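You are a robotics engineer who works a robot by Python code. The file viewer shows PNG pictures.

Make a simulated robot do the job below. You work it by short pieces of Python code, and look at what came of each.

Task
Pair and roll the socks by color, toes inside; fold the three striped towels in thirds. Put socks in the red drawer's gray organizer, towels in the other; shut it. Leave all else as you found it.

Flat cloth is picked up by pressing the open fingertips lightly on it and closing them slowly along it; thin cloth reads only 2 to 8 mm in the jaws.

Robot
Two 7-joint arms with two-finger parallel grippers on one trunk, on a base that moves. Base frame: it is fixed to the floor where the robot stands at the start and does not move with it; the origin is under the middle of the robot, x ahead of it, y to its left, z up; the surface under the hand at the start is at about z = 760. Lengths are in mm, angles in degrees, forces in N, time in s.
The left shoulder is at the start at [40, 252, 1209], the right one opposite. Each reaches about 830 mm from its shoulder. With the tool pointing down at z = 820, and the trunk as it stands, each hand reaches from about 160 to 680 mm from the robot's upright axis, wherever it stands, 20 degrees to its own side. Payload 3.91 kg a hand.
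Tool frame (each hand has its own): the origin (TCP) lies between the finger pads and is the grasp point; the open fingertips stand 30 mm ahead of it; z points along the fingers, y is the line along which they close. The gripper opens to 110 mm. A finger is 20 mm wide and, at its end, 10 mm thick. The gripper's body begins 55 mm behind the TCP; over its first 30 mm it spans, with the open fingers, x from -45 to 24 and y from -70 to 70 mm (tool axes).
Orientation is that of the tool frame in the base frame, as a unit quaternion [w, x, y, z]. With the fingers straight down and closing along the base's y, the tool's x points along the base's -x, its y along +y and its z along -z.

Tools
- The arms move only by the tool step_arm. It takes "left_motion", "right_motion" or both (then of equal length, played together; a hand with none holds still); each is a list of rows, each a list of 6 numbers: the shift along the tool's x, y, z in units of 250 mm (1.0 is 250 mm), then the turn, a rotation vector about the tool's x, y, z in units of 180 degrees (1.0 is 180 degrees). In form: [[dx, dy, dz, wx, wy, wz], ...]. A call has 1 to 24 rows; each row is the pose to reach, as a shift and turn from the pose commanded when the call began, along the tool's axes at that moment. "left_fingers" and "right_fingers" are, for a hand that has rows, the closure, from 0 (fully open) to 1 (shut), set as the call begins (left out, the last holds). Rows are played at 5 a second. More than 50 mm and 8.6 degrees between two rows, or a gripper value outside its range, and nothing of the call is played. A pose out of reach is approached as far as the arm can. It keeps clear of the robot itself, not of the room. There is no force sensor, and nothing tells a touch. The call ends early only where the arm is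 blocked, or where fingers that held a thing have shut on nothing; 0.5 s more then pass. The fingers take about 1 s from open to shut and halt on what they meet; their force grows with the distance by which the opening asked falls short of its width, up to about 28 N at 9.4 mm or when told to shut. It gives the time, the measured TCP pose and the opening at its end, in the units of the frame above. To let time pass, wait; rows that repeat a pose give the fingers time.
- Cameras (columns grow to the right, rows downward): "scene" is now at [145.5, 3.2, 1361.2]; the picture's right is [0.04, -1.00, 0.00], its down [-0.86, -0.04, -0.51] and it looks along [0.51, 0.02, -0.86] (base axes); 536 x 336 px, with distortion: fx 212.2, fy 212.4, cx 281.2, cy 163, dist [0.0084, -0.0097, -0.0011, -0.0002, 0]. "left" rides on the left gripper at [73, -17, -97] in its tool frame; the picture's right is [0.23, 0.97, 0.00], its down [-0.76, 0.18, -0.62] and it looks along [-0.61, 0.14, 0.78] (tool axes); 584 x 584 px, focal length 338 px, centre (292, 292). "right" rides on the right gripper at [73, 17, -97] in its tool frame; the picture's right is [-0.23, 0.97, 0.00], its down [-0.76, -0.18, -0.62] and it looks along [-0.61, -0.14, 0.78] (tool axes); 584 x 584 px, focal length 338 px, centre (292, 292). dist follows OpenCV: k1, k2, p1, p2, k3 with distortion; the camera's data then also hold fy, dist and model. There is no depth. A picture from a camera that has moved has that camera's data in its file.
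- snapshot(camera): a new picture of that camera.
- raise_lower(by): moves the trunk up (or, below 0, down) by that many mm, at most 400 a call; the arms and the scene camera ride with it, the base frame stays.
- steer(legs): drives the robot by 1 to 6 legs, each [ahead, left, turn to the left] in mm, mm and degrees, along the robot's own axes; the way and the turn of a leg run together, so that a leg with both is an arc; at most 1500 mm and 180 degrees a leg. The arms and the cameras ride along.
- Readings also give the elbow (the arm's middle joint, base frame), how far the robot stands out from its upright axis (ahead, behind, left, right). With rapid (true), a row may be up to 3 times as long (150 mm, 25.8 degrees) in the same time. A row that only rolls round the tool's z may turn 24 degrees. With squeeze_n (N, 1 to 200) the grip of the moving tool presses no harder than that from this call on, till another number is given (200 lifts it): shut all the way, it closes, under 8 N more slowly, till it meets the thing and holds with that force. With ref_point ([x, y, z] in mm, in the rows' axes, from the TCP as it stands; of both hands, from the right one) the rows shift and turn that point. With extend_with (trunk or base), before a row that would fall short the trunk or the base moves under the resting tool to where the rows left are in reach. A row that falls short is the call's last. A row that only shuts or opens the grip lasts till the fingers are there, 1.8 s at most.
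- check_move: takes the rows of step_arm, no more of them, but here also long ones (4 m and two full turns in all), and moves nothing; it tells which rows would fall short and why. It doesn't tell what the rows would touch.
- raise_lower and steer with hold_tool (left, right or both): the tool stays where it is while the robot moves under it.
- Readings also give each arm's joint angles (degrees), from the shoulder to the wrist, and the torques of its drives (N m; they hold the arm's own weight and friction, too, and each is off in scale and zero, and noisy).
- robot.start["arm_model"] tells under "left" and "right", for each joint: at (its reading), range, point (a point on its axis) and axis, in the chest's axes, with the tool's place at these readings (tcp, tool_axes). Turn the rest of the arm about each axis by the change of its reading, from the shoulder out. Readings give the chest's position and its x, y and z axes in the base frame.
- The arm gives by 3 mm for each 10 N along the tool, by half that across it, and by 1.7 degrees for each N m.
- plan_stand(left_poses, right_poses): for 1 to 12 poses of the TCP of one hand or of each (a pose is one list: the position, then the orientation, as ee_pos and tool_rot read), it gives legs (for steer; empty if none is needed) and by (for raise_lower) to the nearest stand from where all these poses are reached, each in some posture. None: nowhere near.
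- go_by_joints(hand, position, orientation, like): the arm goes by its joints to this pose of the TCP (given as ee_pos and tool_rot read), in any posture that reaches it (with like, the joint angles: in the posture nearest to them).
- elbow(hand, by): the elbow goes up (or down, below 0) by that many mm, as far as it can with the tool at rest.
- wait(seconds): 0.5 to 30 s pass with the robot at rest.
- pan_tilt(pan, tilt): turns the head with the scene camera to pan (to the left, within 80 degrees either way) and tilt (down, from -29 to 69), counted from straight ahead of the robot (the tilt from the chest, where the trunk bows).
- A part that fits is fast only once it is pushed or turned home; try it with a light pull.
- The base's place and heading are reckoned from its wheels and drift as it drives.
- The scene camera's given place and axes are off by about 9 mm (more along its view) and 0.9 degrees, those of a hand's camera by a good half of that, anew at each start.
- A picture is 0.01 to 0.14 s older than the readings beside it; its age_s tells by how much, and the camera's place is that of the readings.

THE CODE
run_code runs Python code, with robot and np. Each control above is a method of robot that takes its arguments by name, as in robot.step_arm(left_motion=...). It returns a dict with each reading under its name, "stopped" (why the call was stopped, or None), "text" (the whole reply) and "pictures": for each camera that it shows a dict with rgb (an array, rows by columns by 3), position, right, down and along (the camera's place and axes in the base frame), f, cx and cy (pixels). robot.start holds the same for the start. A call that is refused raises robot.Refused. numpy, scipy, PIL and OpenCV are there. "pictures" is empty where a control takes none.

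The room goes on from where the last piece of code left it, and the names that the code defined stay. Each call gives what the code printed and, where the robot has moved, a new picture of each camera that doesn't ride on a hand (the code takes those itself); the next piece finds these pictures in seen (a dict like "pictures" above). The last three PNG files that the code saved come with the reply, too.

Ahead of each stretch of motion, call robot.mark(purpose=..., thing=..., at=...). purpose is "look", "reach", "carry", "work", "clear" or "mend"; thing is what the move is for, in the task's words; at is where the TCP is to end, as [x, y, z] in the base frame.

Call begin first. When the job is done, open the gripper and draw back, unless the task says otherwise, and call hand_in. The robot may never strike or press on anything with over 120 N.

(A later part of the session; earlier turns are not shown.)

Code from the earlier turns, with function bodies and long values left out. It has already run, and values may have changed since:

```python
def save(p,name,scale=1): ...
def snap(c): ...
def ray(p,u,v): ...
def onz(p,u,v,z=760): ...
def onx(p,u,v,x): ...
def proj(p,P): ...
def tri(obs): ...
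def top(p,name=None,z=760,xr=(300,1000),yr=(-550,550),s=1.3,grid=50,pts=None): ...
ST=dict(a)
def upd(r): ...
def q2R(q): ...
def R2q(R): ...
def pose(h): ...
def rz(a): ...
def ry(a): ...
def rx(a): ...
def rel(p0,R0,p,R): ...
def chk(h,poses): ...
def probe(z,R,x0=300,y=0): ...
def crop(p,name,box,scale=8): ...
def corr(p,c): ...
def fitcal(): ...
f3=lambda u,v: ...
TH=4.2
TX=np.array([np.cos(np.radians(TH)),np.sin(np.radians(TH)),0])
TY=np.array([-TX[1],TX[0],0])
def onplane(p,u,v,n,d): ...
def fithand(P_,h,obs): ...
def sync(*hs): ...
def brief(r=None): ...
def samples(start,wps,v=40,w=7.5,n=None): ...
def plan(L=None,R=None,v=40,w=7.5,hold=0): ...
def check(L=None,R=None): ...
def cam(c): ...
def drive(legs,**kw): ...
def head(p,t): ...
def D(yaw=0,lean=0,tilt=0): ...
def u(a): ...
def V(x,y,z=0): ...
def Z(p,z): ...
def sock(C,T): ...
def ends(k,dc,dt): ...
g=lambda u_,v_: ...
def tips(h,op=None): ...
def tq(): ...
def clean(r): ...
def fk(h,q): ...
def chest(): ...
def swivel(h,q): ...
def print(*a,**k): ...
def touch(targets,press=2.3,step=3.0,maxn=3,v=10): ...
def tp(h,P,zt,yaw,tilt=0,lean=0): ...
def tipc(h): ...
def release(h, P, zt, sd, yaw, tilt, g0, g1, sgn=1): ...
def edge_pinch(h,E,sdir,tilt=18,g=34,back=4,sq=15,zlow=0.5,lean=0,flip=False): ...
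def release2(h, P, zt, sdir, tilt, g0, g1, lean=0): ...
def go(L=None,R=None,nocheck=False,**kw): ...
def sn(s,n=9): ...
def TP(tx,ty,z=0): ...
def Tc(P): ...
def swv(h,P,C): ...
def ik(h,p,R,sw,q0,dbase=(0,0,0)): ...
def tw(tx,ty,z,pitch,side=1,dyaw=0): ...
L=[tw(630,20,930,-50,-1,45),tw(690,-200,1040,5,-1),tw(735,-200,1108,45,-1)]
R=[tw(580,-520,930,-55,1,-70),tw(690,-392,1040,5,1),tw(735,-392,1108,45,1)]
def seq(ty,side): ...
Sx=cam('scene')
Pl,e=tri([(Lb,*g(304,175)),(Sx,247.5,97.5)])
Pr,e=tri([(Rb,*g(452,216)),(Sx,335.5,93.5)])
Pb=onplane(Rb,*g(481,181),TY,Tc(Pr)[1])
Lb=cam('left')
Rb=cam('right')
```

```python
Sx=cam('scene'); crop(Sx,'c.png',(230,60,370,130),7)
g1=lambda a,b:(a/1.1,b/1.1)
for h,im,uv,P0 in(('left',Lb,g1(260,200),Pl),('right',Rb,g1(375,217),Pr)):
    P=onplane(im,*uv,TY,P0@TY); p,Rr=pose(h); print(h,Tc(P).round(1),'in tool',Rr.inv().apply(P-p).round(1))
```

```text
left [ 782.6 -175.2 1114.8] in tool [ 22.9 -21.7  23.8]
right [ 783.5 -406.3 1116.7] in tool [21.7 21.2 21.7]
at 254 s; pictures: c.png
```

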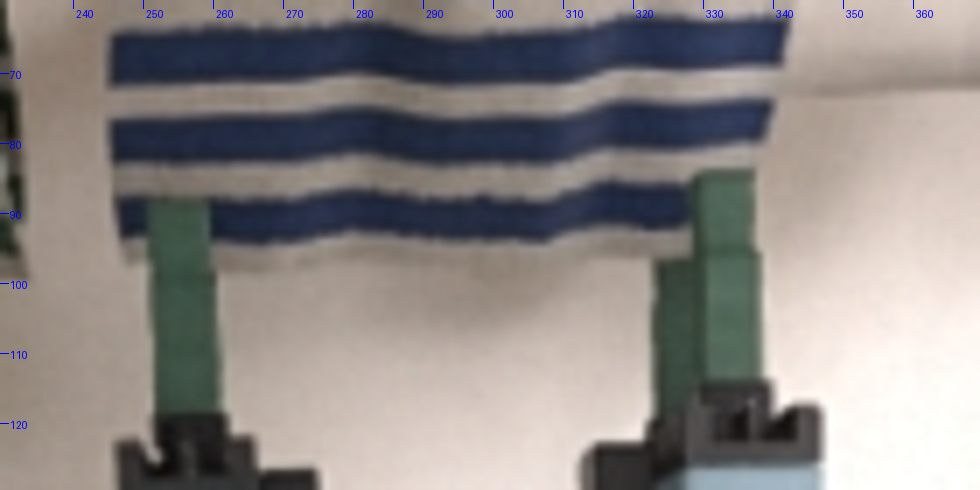

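```python
go([tw(776,-198,1135,45,-1),tw(776,-198,1139,45,-1)],[tw(780,-384,1137,45,1),tw(780,-384,1142,45,1)],v=6,quiet=True)
go([tw(776,-198,1139,45,-1)],[tw(780,-384,1142,45,1)],lf=0,rf=0,hold=3,squeeze_n=20)
robot.mark(purpose='carry',thing='blue striped towel',at=[560,-250,800])
go([tw(720,-198,1170,42,-1)],[tw(720,-384,1170,42,1)],v=25)
Lb=cam('left'); Rb=cam('right'); save(Lb,'l.png',1.); save(Rb,'r.png',1.)
```

```text
l pos [ 767.5 -142.2 1117.6] err [ 0.2 -0.  -0.2] rot 0.4 open 2.0 elb [479.9, 81.0, 1113.0] q [93, 10, -108, 69, -56, -92, 33]
r pos [ 784.8 -328.  1121.4] err [-0.1 -0.6  0.6] rot 0.3 open 2.0 elb [479.8, -541.1, 1143.9] q [99, 20, -116, 74, -57, -90, 47]
 t 257.3 base [118.3, -203.4, 0.4] out [690.0, 280.0, 360.0, 420.0] L elbow-wall 339 stopped None
l pos [ 710.4 -146.7 1149.9] err [ 0.1 -0.3 -0. ] rot 0.2 open 2.0 elb [480.0, 116.1, 1136.0] q [97, 16, -108, 90, -54, -98, 20]
r pos [ 723.6 -332.4 1150.2] err [-0.4 -0.5  0.3] rot 0.4 open 2.0 elb [466.9, -588.0, 1168.9] q [103, 29, -116, 96, -55, -93, 35]
 t 258.9 base [118.3, -203.4, 0.4] out [630.0, 280.0, 380.0, 470.0] L elbow-wall 304 stopped None
at 259 s; pictures: scene, l.png, r.png
```

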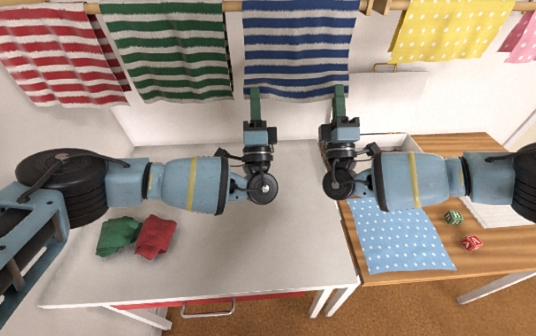

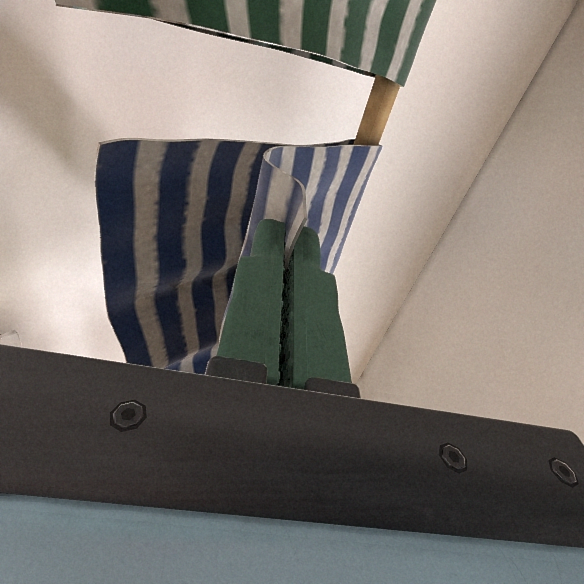

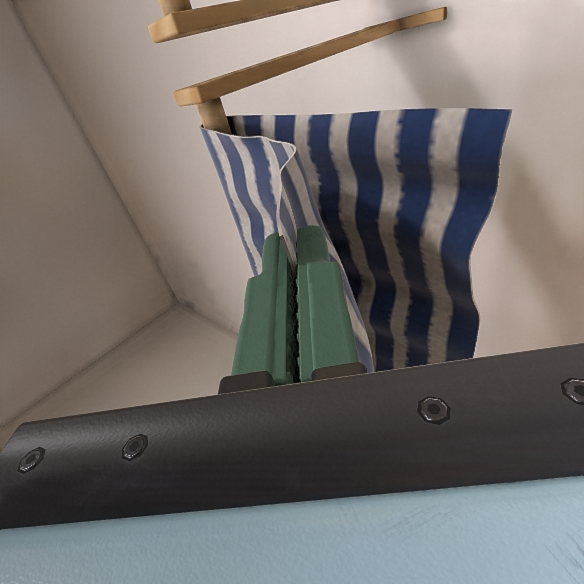

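```python
def both(wps,tl,tr,sides=(-1,1)):
    return [tw(x,tl,z,p,sides[0]) for x,z,p in wps],[tw(x,tr,z,p,sides[1]) for x,z,p in wps]
L,R=both([(665,1310,35),(650,1500,25),(670,1640,15),(690,1735,10)],-198,-388)
go(L,R,v=42)
head(0,15); Sx=cam('scene'); save(Sx,'s.png',2)
```

```text
Traceback (most recent call last):
  File "code88", line 5, in <module>
    go(L,R,v=42)
    ~~^^^^^^^^^^
  File "code53", line 6, in go
    if 'every row is in reach' not in t or 'fall short' in t: raise RuntimeError('CHECK: '+t)
                                                              ^^^^^^^^^^^^^^^^^^^^^^^^^^^^^^^
RuntimeError: CHECK: left hand would fall short: row 4 (row 4: the arm would meet the robot's body; short by 12.0 mm and 1.0 degrees; no clear posture reaches the last pose from here; it does with the base 100.0 mm ahead and 0.0 to the left; it does with the tool turned by [3.0, -10.0, -10.0] degrees about the base axes; with extend_with the robot looks for a place from which the rows are in reach)
at 259 s; pictures: scene
```

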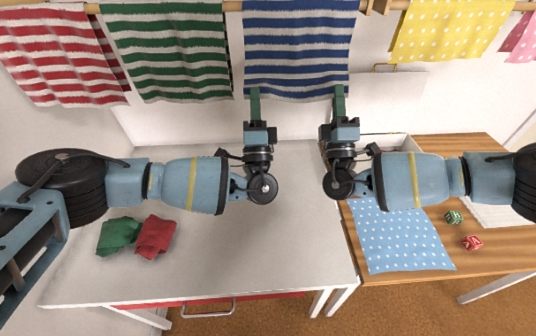

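```python
for top_ in[(690,1730,35),(690,1730,45),(680,1720,45),(680,1700,40)]:
    L,R=both([(665,1310,40),(650,1500,40),top_],-198,-388); t=check(L,R); print(top_,t[:150])
    if t=='every row is in reach': break
go(L,R,v=42)
head(0,15); Sx=cam('scene'); save(Sx,'s.png',2)
```

```text
(690, 1730, 35) every row is in reach
l pos [ 680.  -148.  1712.6] err [ 1.9  0.7 -0.2] rot 0.4 open 2.0 elb [417.0, 65.1, 1422.1] q [146, 7, -72, 63, 5, -61, -22]
r pos [ 690.5 -339.6 1713.2] err [-1.6 -1.4  0.4] rot 0.5 open 2.0 elb [385.1, -560.9, 1435.1] q [154, 24, -88, 73, 15, -47, -9]
 t 262.5 base [118.3, -203.4, 0.4] out [600.0, 280.0, 340.0, 430.0] L elbow-wall 351 stopped None
at 264 s; pictures: scene, s.png
```

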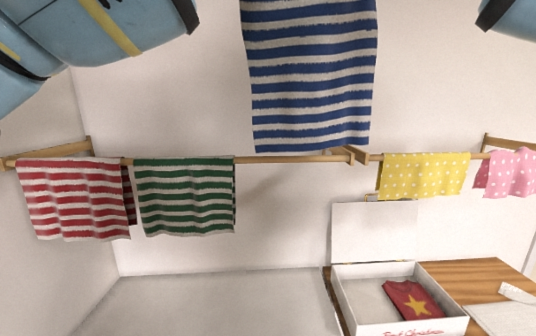

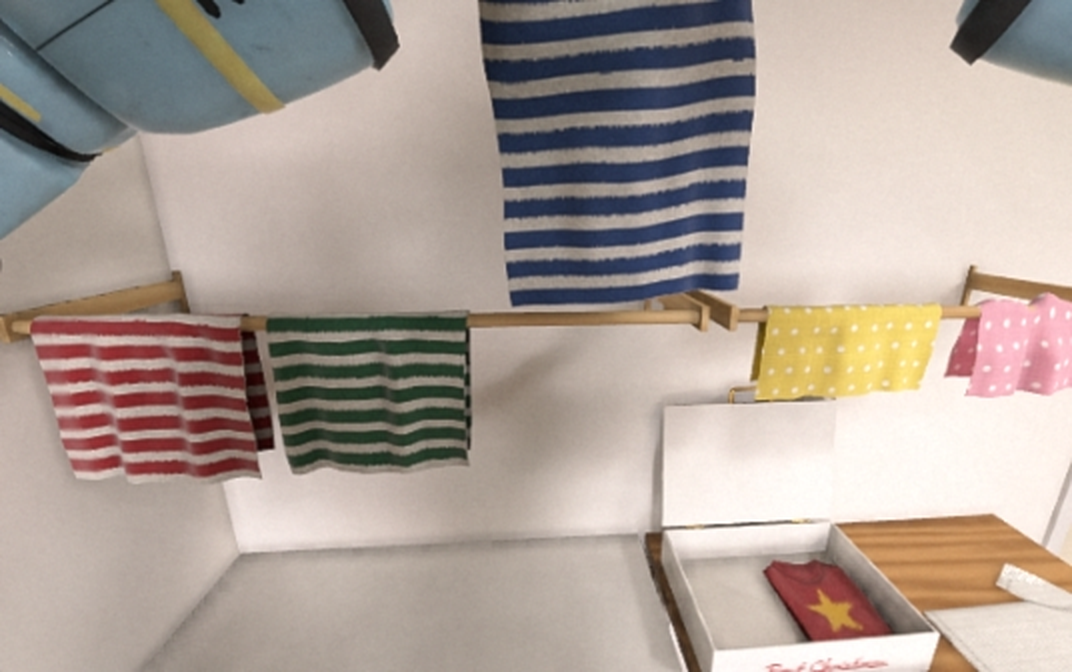

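```python
Sa=Sx; sync()
L,R=both([(695,1450,15),(715,1185,-25)],-200,-390)
go(L,R,v=45)
head(0,55); Sx=cam('scene'); save(Sx,'s.png',2); Rb=cam('right'); save(Rb,'r.png',1)
```

```text
l pos [ 701.5 -149.3 1198.2] err [ 0.9 -0.2  0.5] rot 0.3 open 2.0 elb [484.1, 136.1, 1214.1] q [108, 20, -78, 106, 28, -96, -10]
r pos [ 711.4 -338.2 1197.8] err [-3.1  0.4  0.1] rot 0.6 open 2.0 elb [427.1, -638.2, 1298.9] q [129, 39, -102, 115, 40, -69, -4]
 t 269.7 base [118.3, -203.4, 0.4] out [620.0, 280.0, 400.0, 510.0] L elbow-wall 285 stopped None
at 271 s; pictures: scene, s.png, r.png
```

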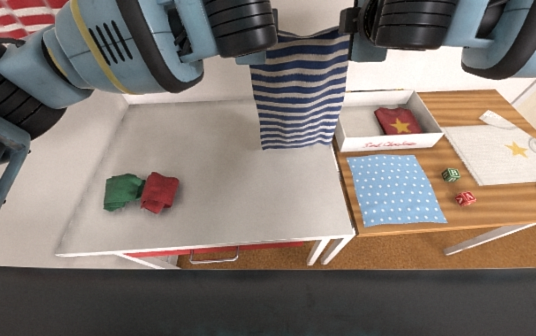

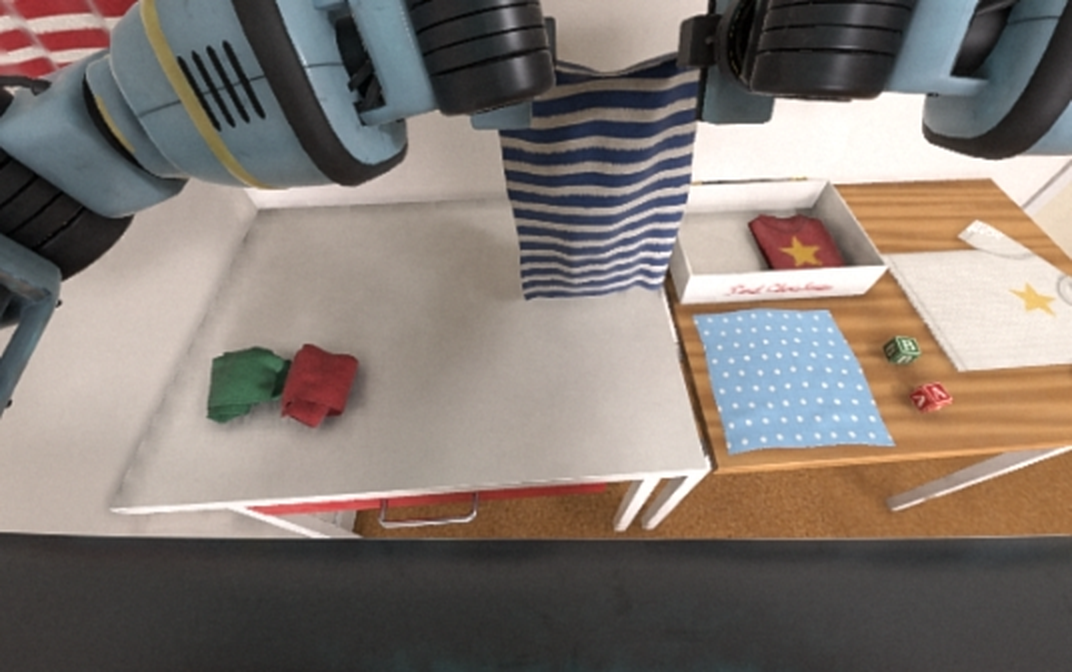

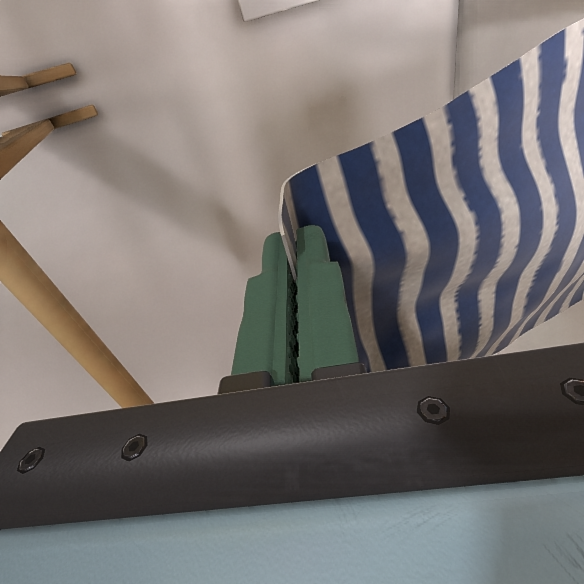

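```python
for uv in[(262.5,149.5),(295,148),(331.5,143)]:
    print([Tc(onplane(Sx,*uv,TX,t)).round().tolist() for t in(715,730,745)])
for uv in[(255.5,152.5),(369,144)]:
    print([Tc(onplane(Sa,*uv,TX,t)).round().tolist() for t in(690,705,720)])
print([Tc(onz(Sx,*uv,760)).round() for uv in[(355,233.5),(57,255),(338.5,165)]])
sync(); print(swivel('right',ST['right_joint angles']),swivel('left',ST['left_joint angles']))
```

```text
[[715.0, -195.0, 800.0], [730.0, -194.0, 782.0], [745.0, -193.0, 763.0]]
[[715.0, -307.0, 800.0], [730.0, -310.0, 781.0], [745.0, -313.0, 762.0]]
[[715.0, -432.0, 817.0], [730.0, -439.0, 798.0], [745.0, -446.0, 780.0]]
[[690.0, -206.0, 1347.0], [705.0, -205.0, 1344.0], [720.0, -204.0, 1341.0]]
[[690.0, -436.0, 1362.0], [705.0, -443.0, 1359.0], [720.0, -451.0, 1356.0]]
[array([ 423., -452.,  760.]), array([418., 369., 760.]), array([ 661., -457.,  760.])]
(102, 252) (82, 238)
at 271 s; pictures: none, as the robot has not moved
```

```python
def both(wps,tl,tr,sides=(-1,1)):
    return [tw(x,tl,z+2.5,p,sides[0]) for x,z,p in wps],[tw(x,tr,z-2.5,p,sides[1]) for x,z,p in wps]
robot.mark(purpose='work',thing='fold the blue towel in thirds',at=[595,-240,800])
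L,R=both([(715,1168,-28),(690,1135,-34),(580,1025,-52),(452,897,-72)],-183,-379)
go(L,R,v=30)
Sx=cam('scene'); save(Sx,'s.png',2)
def topT(p,name,z=762,xr=(400,800),yr=(-500,-100),s=2,pts=None):
    q=dict(p); Rz=rz(-TH)
    for k in('position','right','down','along'): q[k]=Rz.apply(np.array(p[k],float))
    return top(q,name,z=z,xr=xr,yr=yr,s=s,pts=None if pts is None else [Tc(a) for a in pts])
topT(Sx,'t.png',s=2.2); Lb=cam('left'); topT(Lb,'tl.png',s=2.2,z=764)
```

```text
l pos [ 456.2 -148.8  927.9] err [ 1.3  1.3 -0.1] rot 0.4 open 2.0 elb [460.2, 147.9, 1097.0] q [88, 22, -92, 129, 52, -101, 19]
r pos [ 469.6 -344.6  922.3] err [ 0.3  1.  -0.7] rot 0.5 open 2.0 elb [439.0, -641.1, 1196.1] q [108, 39, -114, 138, 53, -77, 12]
 t 274.4 base [118.3, -203.4, 0.4] out [410.0, 280.0, 410.0, 520.0] L elbow-wall 271 stopped None
at 275 s; pictures: scene, s.png, t.png, tl.png
```

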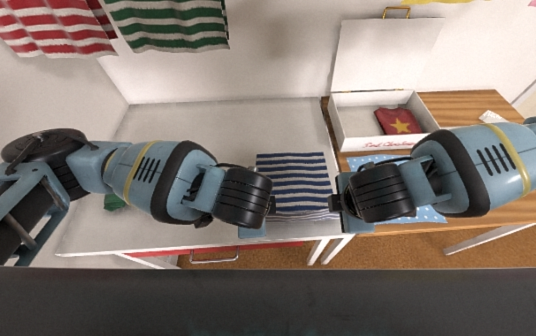

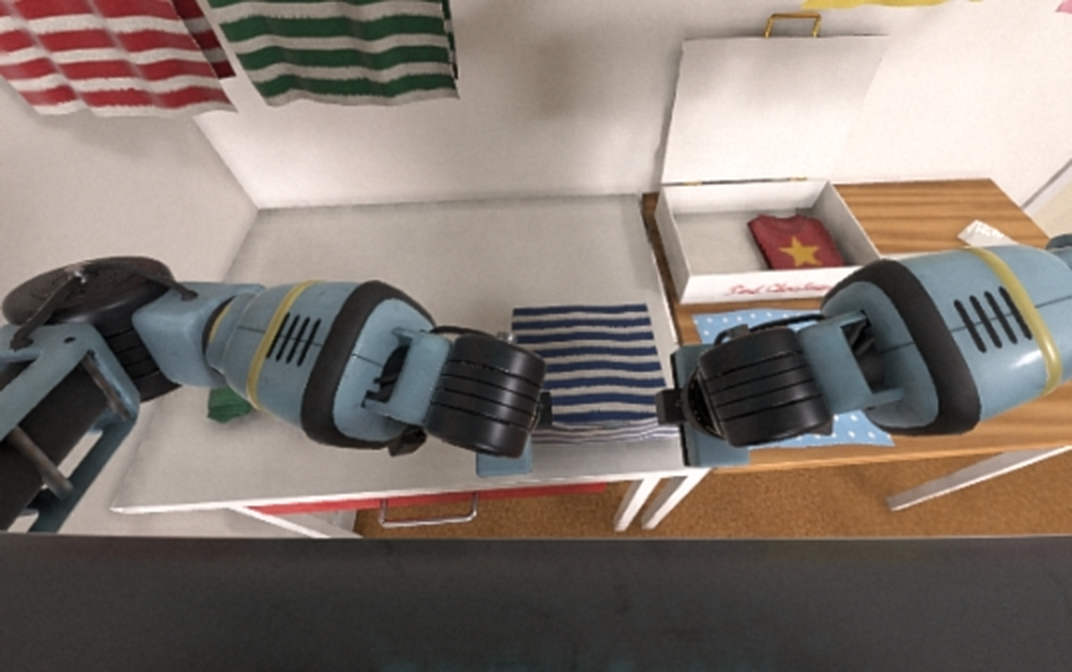

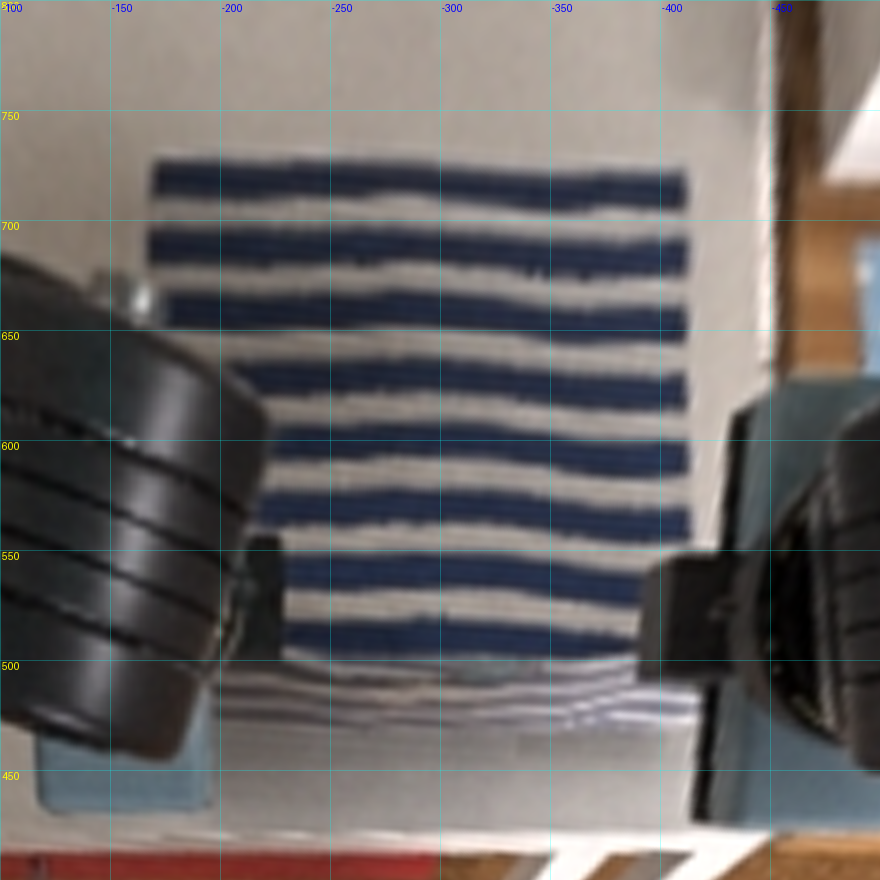

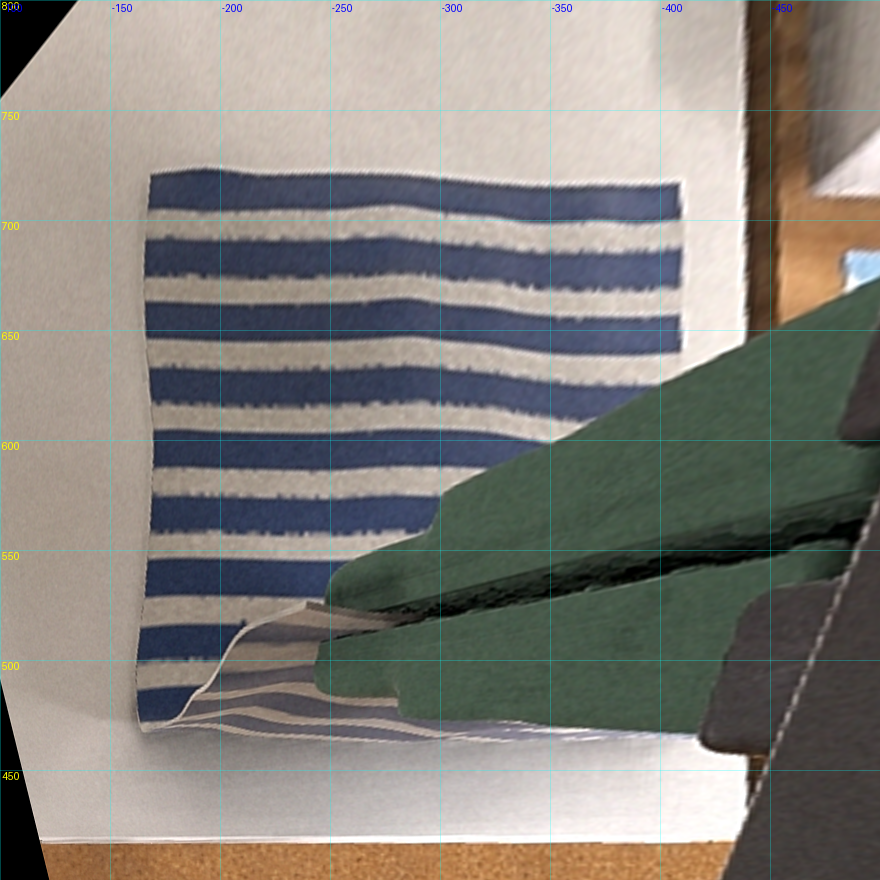

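```python
L,R=both([(492,884,-80),(532,850,-88),(556,810,-94),(567,771,-98)],-189,-385)
go(L,R,v=25)
Lb=cam('left'); Rb=cam('right'); topT(Lb,'tl.png',s=2.2,z=766,pts=tips('left')); topT(Rb,'tr.png',s=2.2,z=761,pts=tips('right')); save(Lb,'l.png',1)
```

```text
l pos [ 585.  -144.7  803.2] err [ 1.5  2.  -0. ] rot 0.4 open 2.0 elb [454.1, 112.8, 1060.9] q [81, 16, -88, 78, 73, -82, -23]
r pos [ 599.  -341.1  798.2] err [ 1.2  1.  -0. ] rot 0.3 open 2.0 elb [470.1, -563.1, 1133.0] q [96, 24, -112, 82, 89, -67, -36]
 t 277.4 base [118.3, -203.4, 0.4] out [560.0, 280.0, 380.0, 440.0] L elbow-wall 306 stopped None
at 277 s; pictures: scene, tl.png, tr.png, l.png
```

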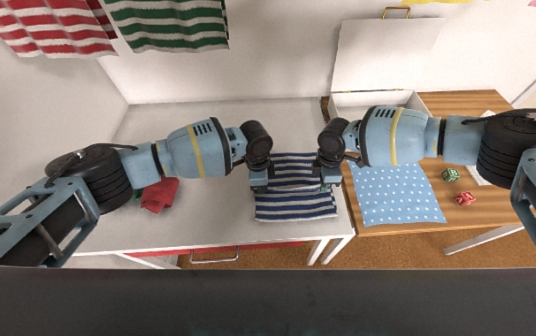

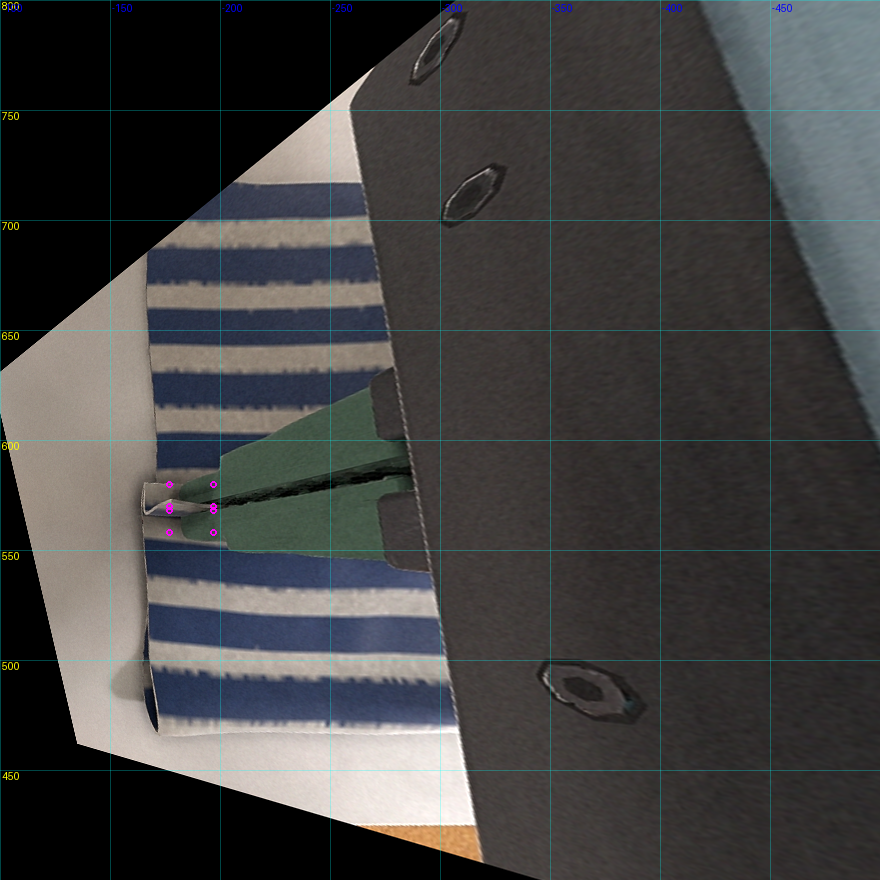

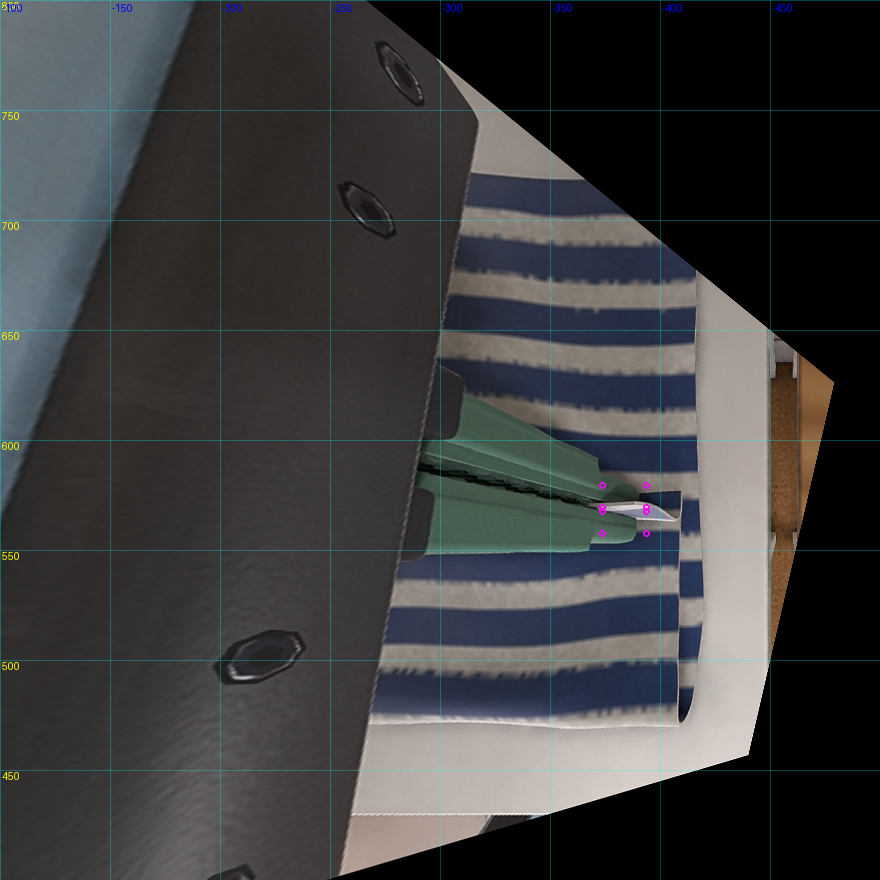

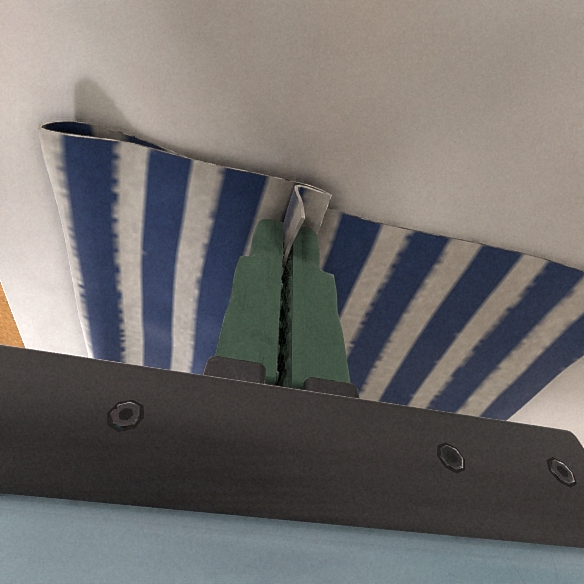

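```python
robot.mark(purpose='mend',thing='fold the blue towel in thirds',at=[575,-240,800])
sync()
L,R=both([(555,830,-95),(505,885,-90),(455,892,-86),(424,868,-84)],-190,-386)
go(L,R,v=28)
Lb=cam('left'); topT(Lb,'tl.png',s=2.2,z=765,pts=tips('left')); save(Lb,'l.png',1.2)
```

```text
l pos [ 432.9 -159.4  901.1] err [-0.7 -0.7  0.8] rot 0.4 open 2.0 elb [454.0, 145.0, 1079.0] q [85, 21, -91, 125, 61, -96, 16]
r pos [ 448.  -354.5  895.4] err [-0.  -0.4  0.1] rot 0.3 open 2.0 elb [436.8, -644.9, 1189.0] q [107, 40, -116, 134, 64, -73, 5]
 t 280.0 base [118.3, -203.4, 0.4] out [410.0, 280.0, 400.0, 520.0] L elbow-wall 274 stopped None
at 280 s; pictures: scene, tl.png, l.png
```

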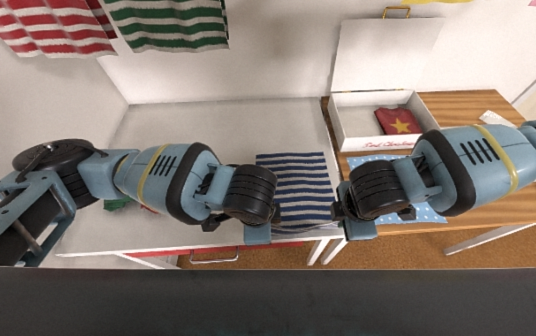

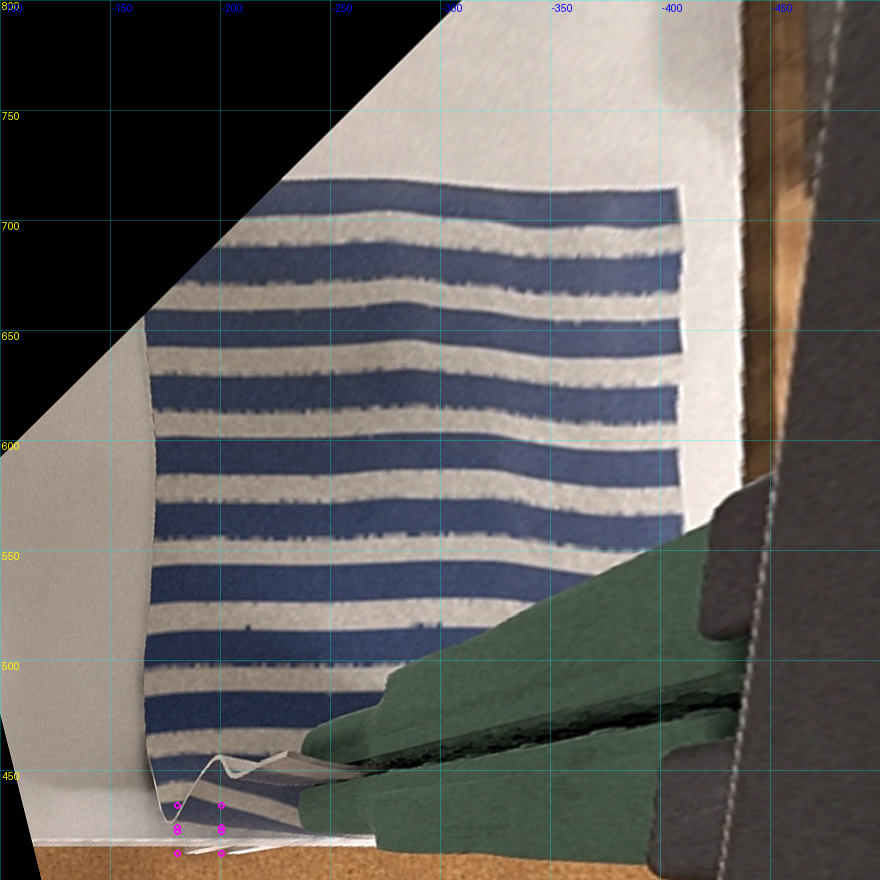

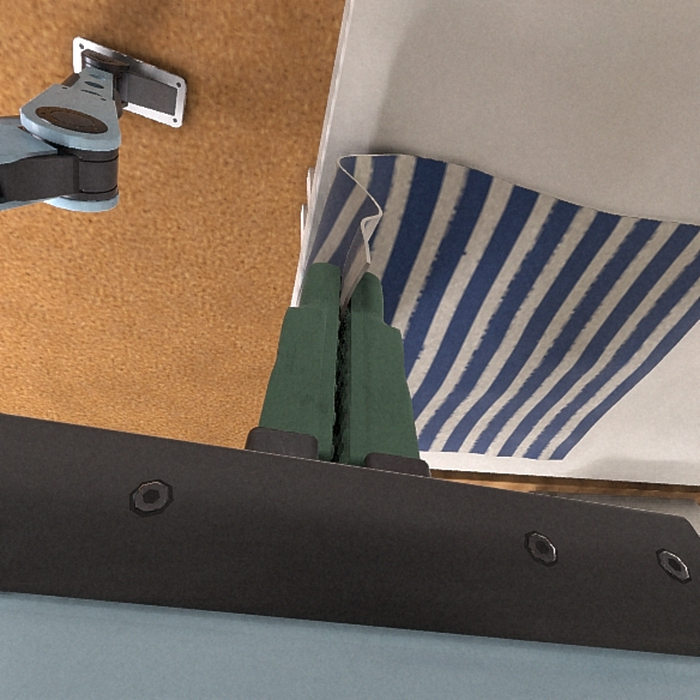

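```python
import inspect
ps=cam('scene'); pl=cam('left'); pr=cam('right')
save(ps,'s.png',2); save(pl,'l.png',1.3); save(pr,'r.png',1.3)
brief()
```

```text
l pos [ 432.9 -159.4  901.1] err [-0.7 -0.7  0.8] rot 0.4 open 2.0 elb [454.0, 145.0, 1079.0] q [85, 21, -91, 125, 61, -96, 16]
r pos [ 448.  -354.5  895.4] err [-0.  -0.4  0.1] rot 0.3 open 2.0 elb [436.8, -644.9, 1189.0] q [107, 40, -116, 134, 64, -73, 5]
 t 280.0 base [118.3, -203.4, 0.4] out [410.0, 280.0, 400.0, 520.0] L elbow-wall 274 stopped None
at 280 s; pictures: s.png, l.png, r.png
```

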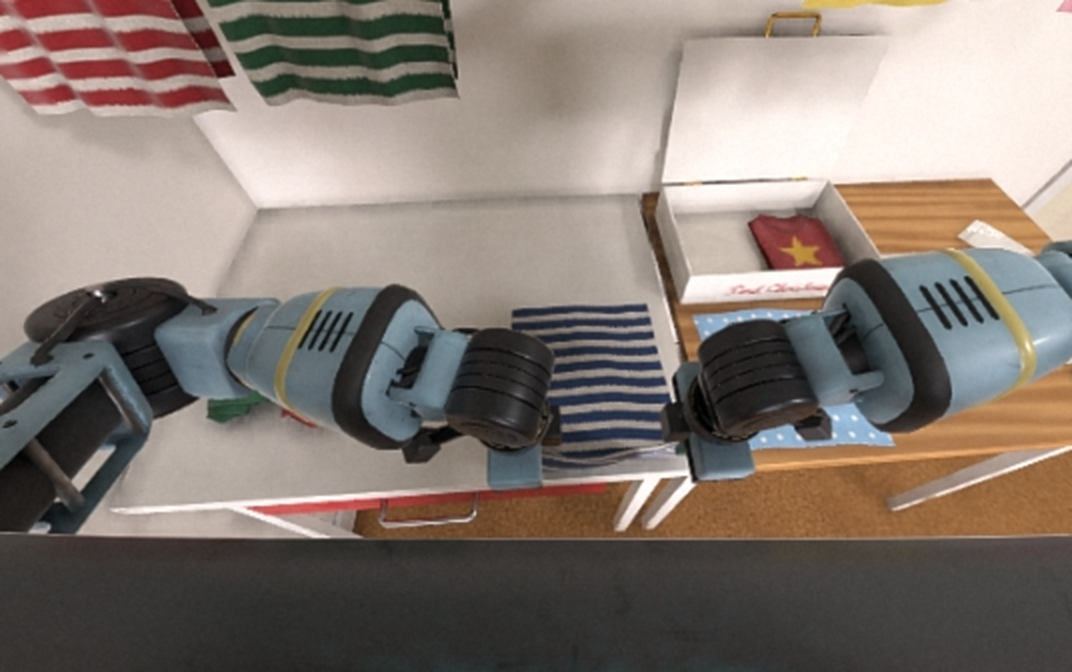

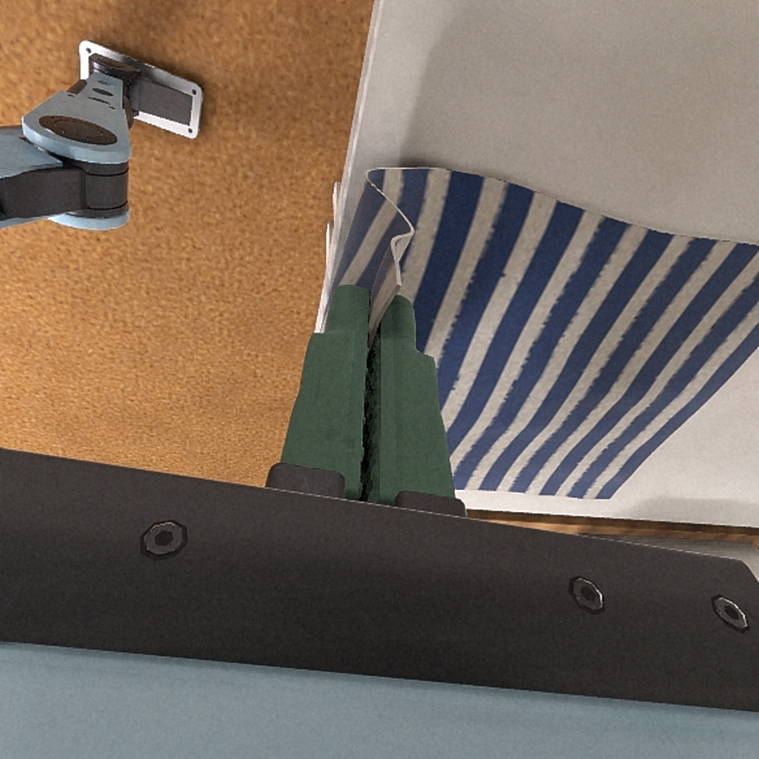

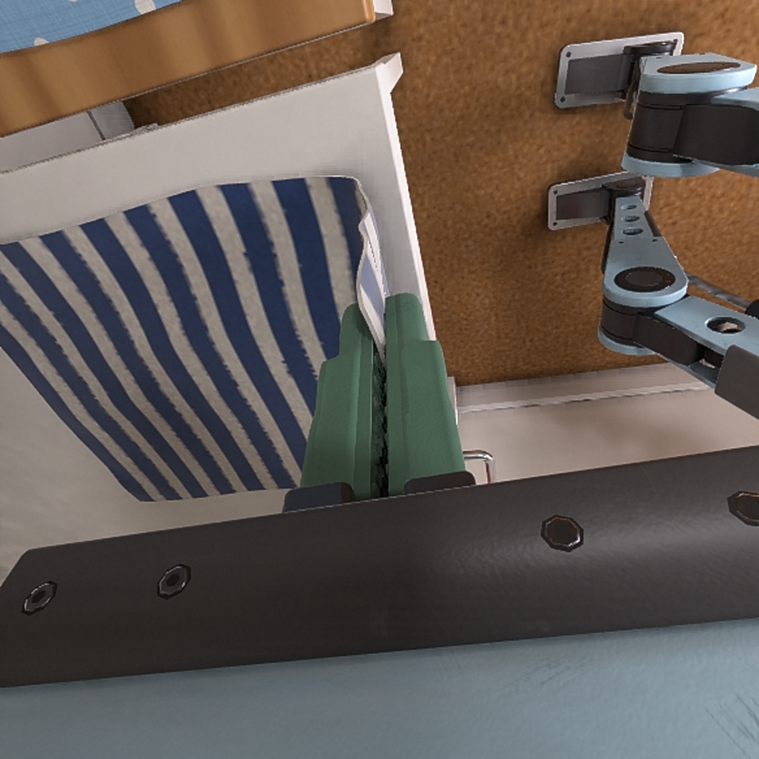

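```python
for pe in(-98,-108,-118,-128):
    L,R=both([(470,877,-86),(515,855,-90+(pe+90)*.3),(545,820,-90+(pe+90)*.65),(558,775,pe)],-190,-386)
    print(pe,check(L,R))
print([(j['range']) for j in robot.start['arm_model']['left']['joints']] if 'joints' in robot.start['arm_model']['left'] else robot.start['arm_model']['left'])
topT(ps,'t.png',z=762,xr=(380,800),yr=(-480,-60),s=2)
```

```text
-98 every row is in reach
-108 every row is in reach
-118 every row is in reach
-128 every row is in reach
{'at': [54.12, 16.89, -21.45, 74.84, 26.53, -103.76, 15.83], 'range': [[-66.0, 170.0], [-23.0, 147.0], [-147.0, 147.0], [2.0, 144.0], [-164.0, 164.0], [-115.0, 115.0], [-172.0, 172.0]], 'point': [[20.0, 182.0, 0.0], [20.0, 252.0, 0.0], [97.4, 281.0, -56.0], [297.0, 338.2, -165.9], [394.3, 323.6, -136.3], [564.0, 268.9, -27.4], [581.4, 268.9, -79.6]], 'axis': [[0.0, -1.0, 0.0], [0.586, 0.0, 0.8103], [-0.7753, -0.2905, 0.5608], [0.0048, -0.8906, -0.4548], [-0.8123, 0.2618, -0.5212], [-0.2562, -0.9629, -0.0844], [-0.3158, 0.0009, 0.9488]], 'slides': [False, False, False, False, False, False, False], 'tcp': [624.0, 268.8, -207.7], 'tool_axes': [[-0.9488, -0.0031, -0.3158], [-0.0027, 1.0, -0.0018], [0.3158, -0.0009, -0.9488]]}
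at 280 s; pictures: scene, t.png
```

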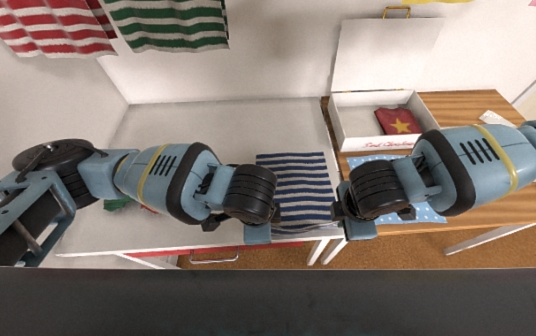

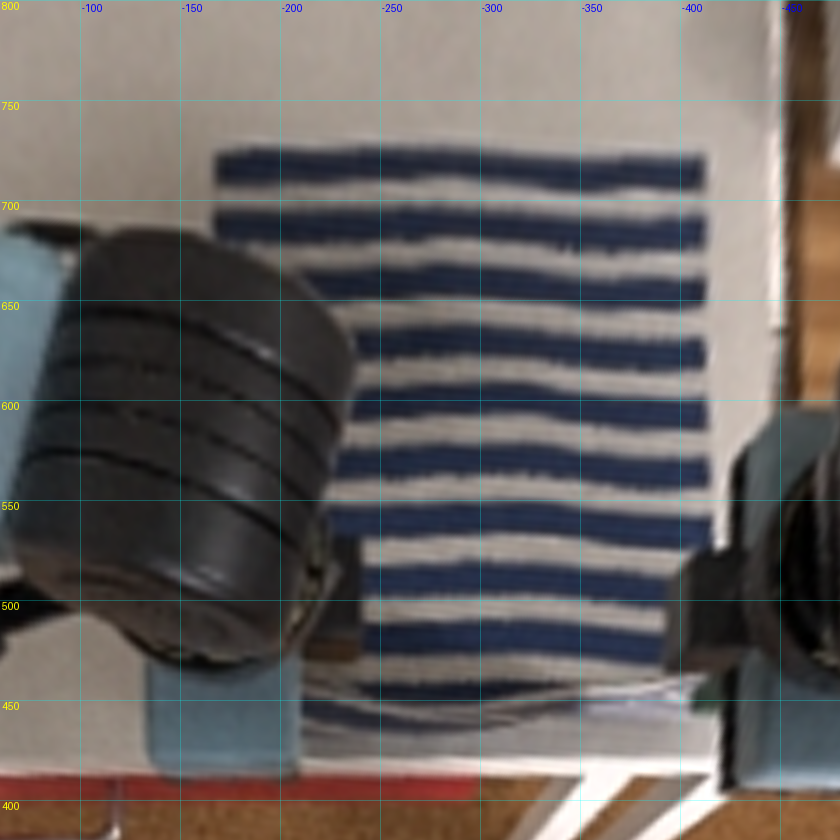

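```python
robot.mark(purpose='work',thing='blue striped towel',at=TP(572,-288,800).tolist())
L,R=both([(470,877,-88),(515,856,-98),(545,821,-110),(558,776,-120)],-190,-386)
go(L,R,v=22,w=7)
ps=cam('scene'); pl=cam('left'); pr=cam('right')
topT(ps,'t.png',z=764,xr=(380,800),yr=(-480,-60),s=2); save(pl,'l.png',1.3); save(pr,'r.png',1.3)
```

```text
l pos [ 585.2 -147.8  803.8] err [-0.2 -0.3 -0.7] rot 0.2 open 2.0 elb [457.9, 55.1, 1057.9] q [81, 6, -84, 51, 89, -95, -41]
r pos [ 599.9 -343.6  799.2] err [ 0.2 -0.6 -0.3] rot 0.4 open 2.0 elb [477.9, -504.0, 1108.1] q [92, 14, -109, 55, 108, -86, -55]
 t 283.1 base [118.3, -203.4, 0.4] out [640.0, 280.0, 320.0, 380.0] L elbow-wall 364 stopped None
at 283 s; pictures: scene, t.png, l.png, r.png
```

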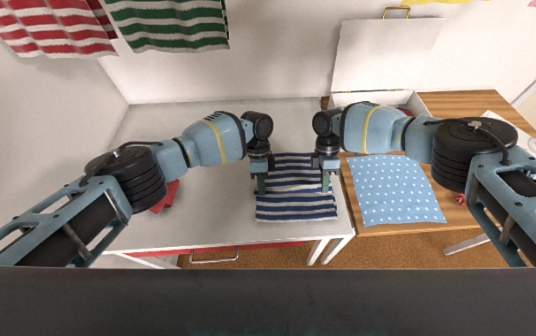

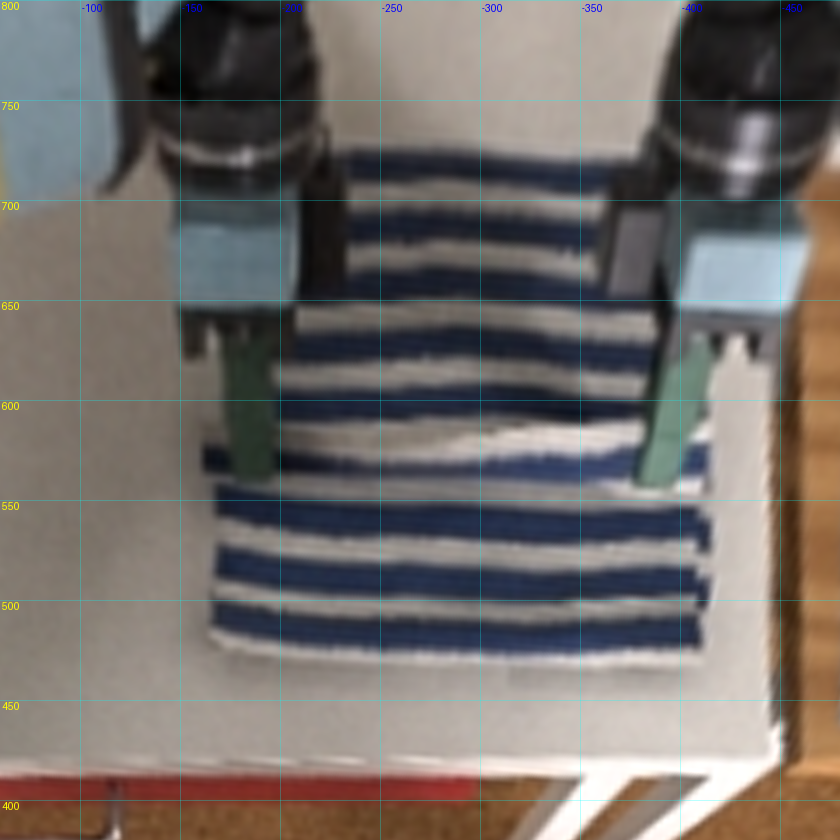

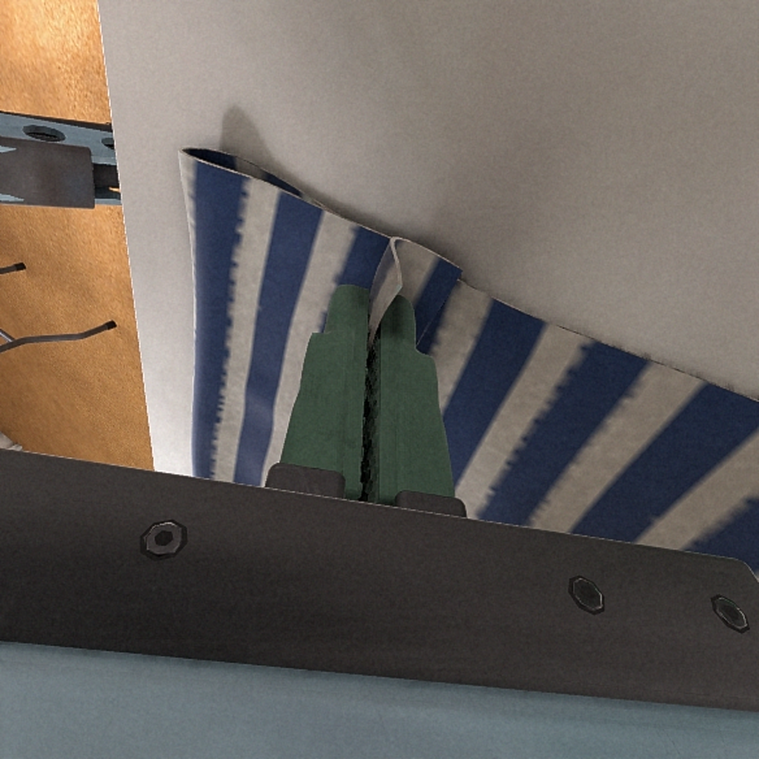

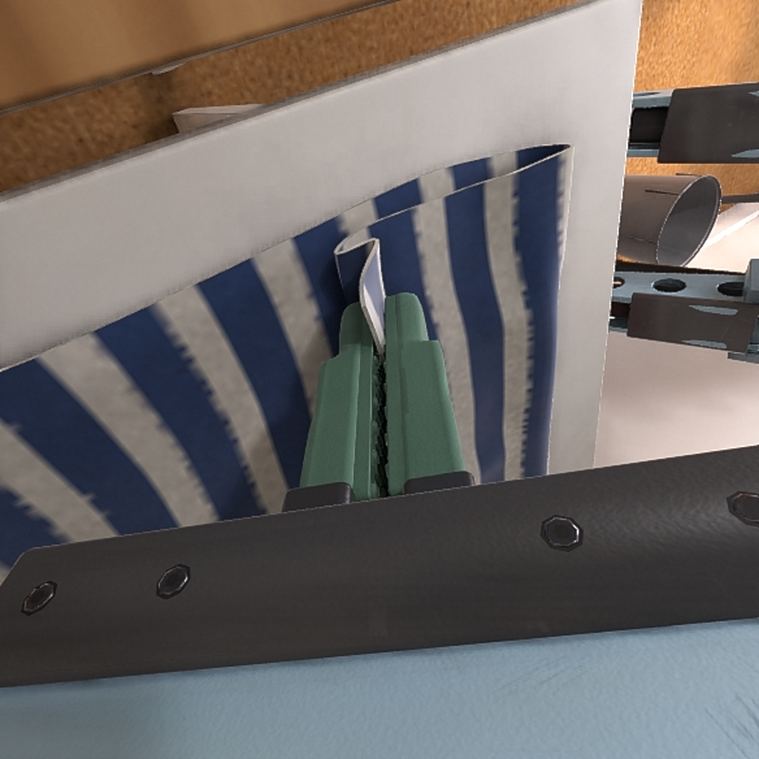

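```python
def onty(p,uu,vv,ty): return Tc(onplane(p,*g(uu,vv),TY,ty))
for nm,(a,b) in dict(apex=(180,151),loopend=(300,194),ztip=(461,268),hemcorner=(395,238),bot1=(487,289),bot2=(545,321)).items():
    print('L',nm,onty(pl,a,b,-167).round(0),Tc(onz(pl,*g(a,b),766)).round(0))
for nm,(a,b) in dict(apex=(570,148),loopend=(470,160),ztip=(335,247),hemcorner=(375,238),bot1=(305,236),bot2=(250,260)).items():
    print('R',nm,onty(pr,a,b,-410).round(0),Tc(onz(pr,*g(a,b),761)).round(0))
crop(pl,'l.png',(110,80,430,300),3); crop(pr,'r.png',(200,80,480,300),3); crop(ps,'s.png',(240,140,360,240),8)
```

```text
L apex [ 479. -167.  780.] [ 463. -173.  766.]
L loopend [ 521. -167.  770.] [ 518. -169.  766.]
L ztip [ 577. -167.  770.] [ 576. -169.  766.]
L hemcorner [ 556. -167.  771.] [ 554. -169.  766.]
L bot1 [ 587. -167.  776.] [ 586. -171.  766.]
L bot2 [ 604. -167.  779.] [ 604. -173.  766.]
R apex [ 467. -410.  765.] [ 463. -409.  761.]
R loopend [ 487. -410.  733.] [ 508. -419.  761.]
R ztip [ 561. -410.  759.] [ 561. -411.  761.]
R hemcorner [ 550. -410.  766.] [ 547. -408.  761.]
R bot1 [ 563. -410.  739.] [ 569. -417.  761.]
R bot2 [ 583. -410.  739.] [ 586. -417.  761.]
at 283 s; pictures: l.png, r.png, s.png
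```

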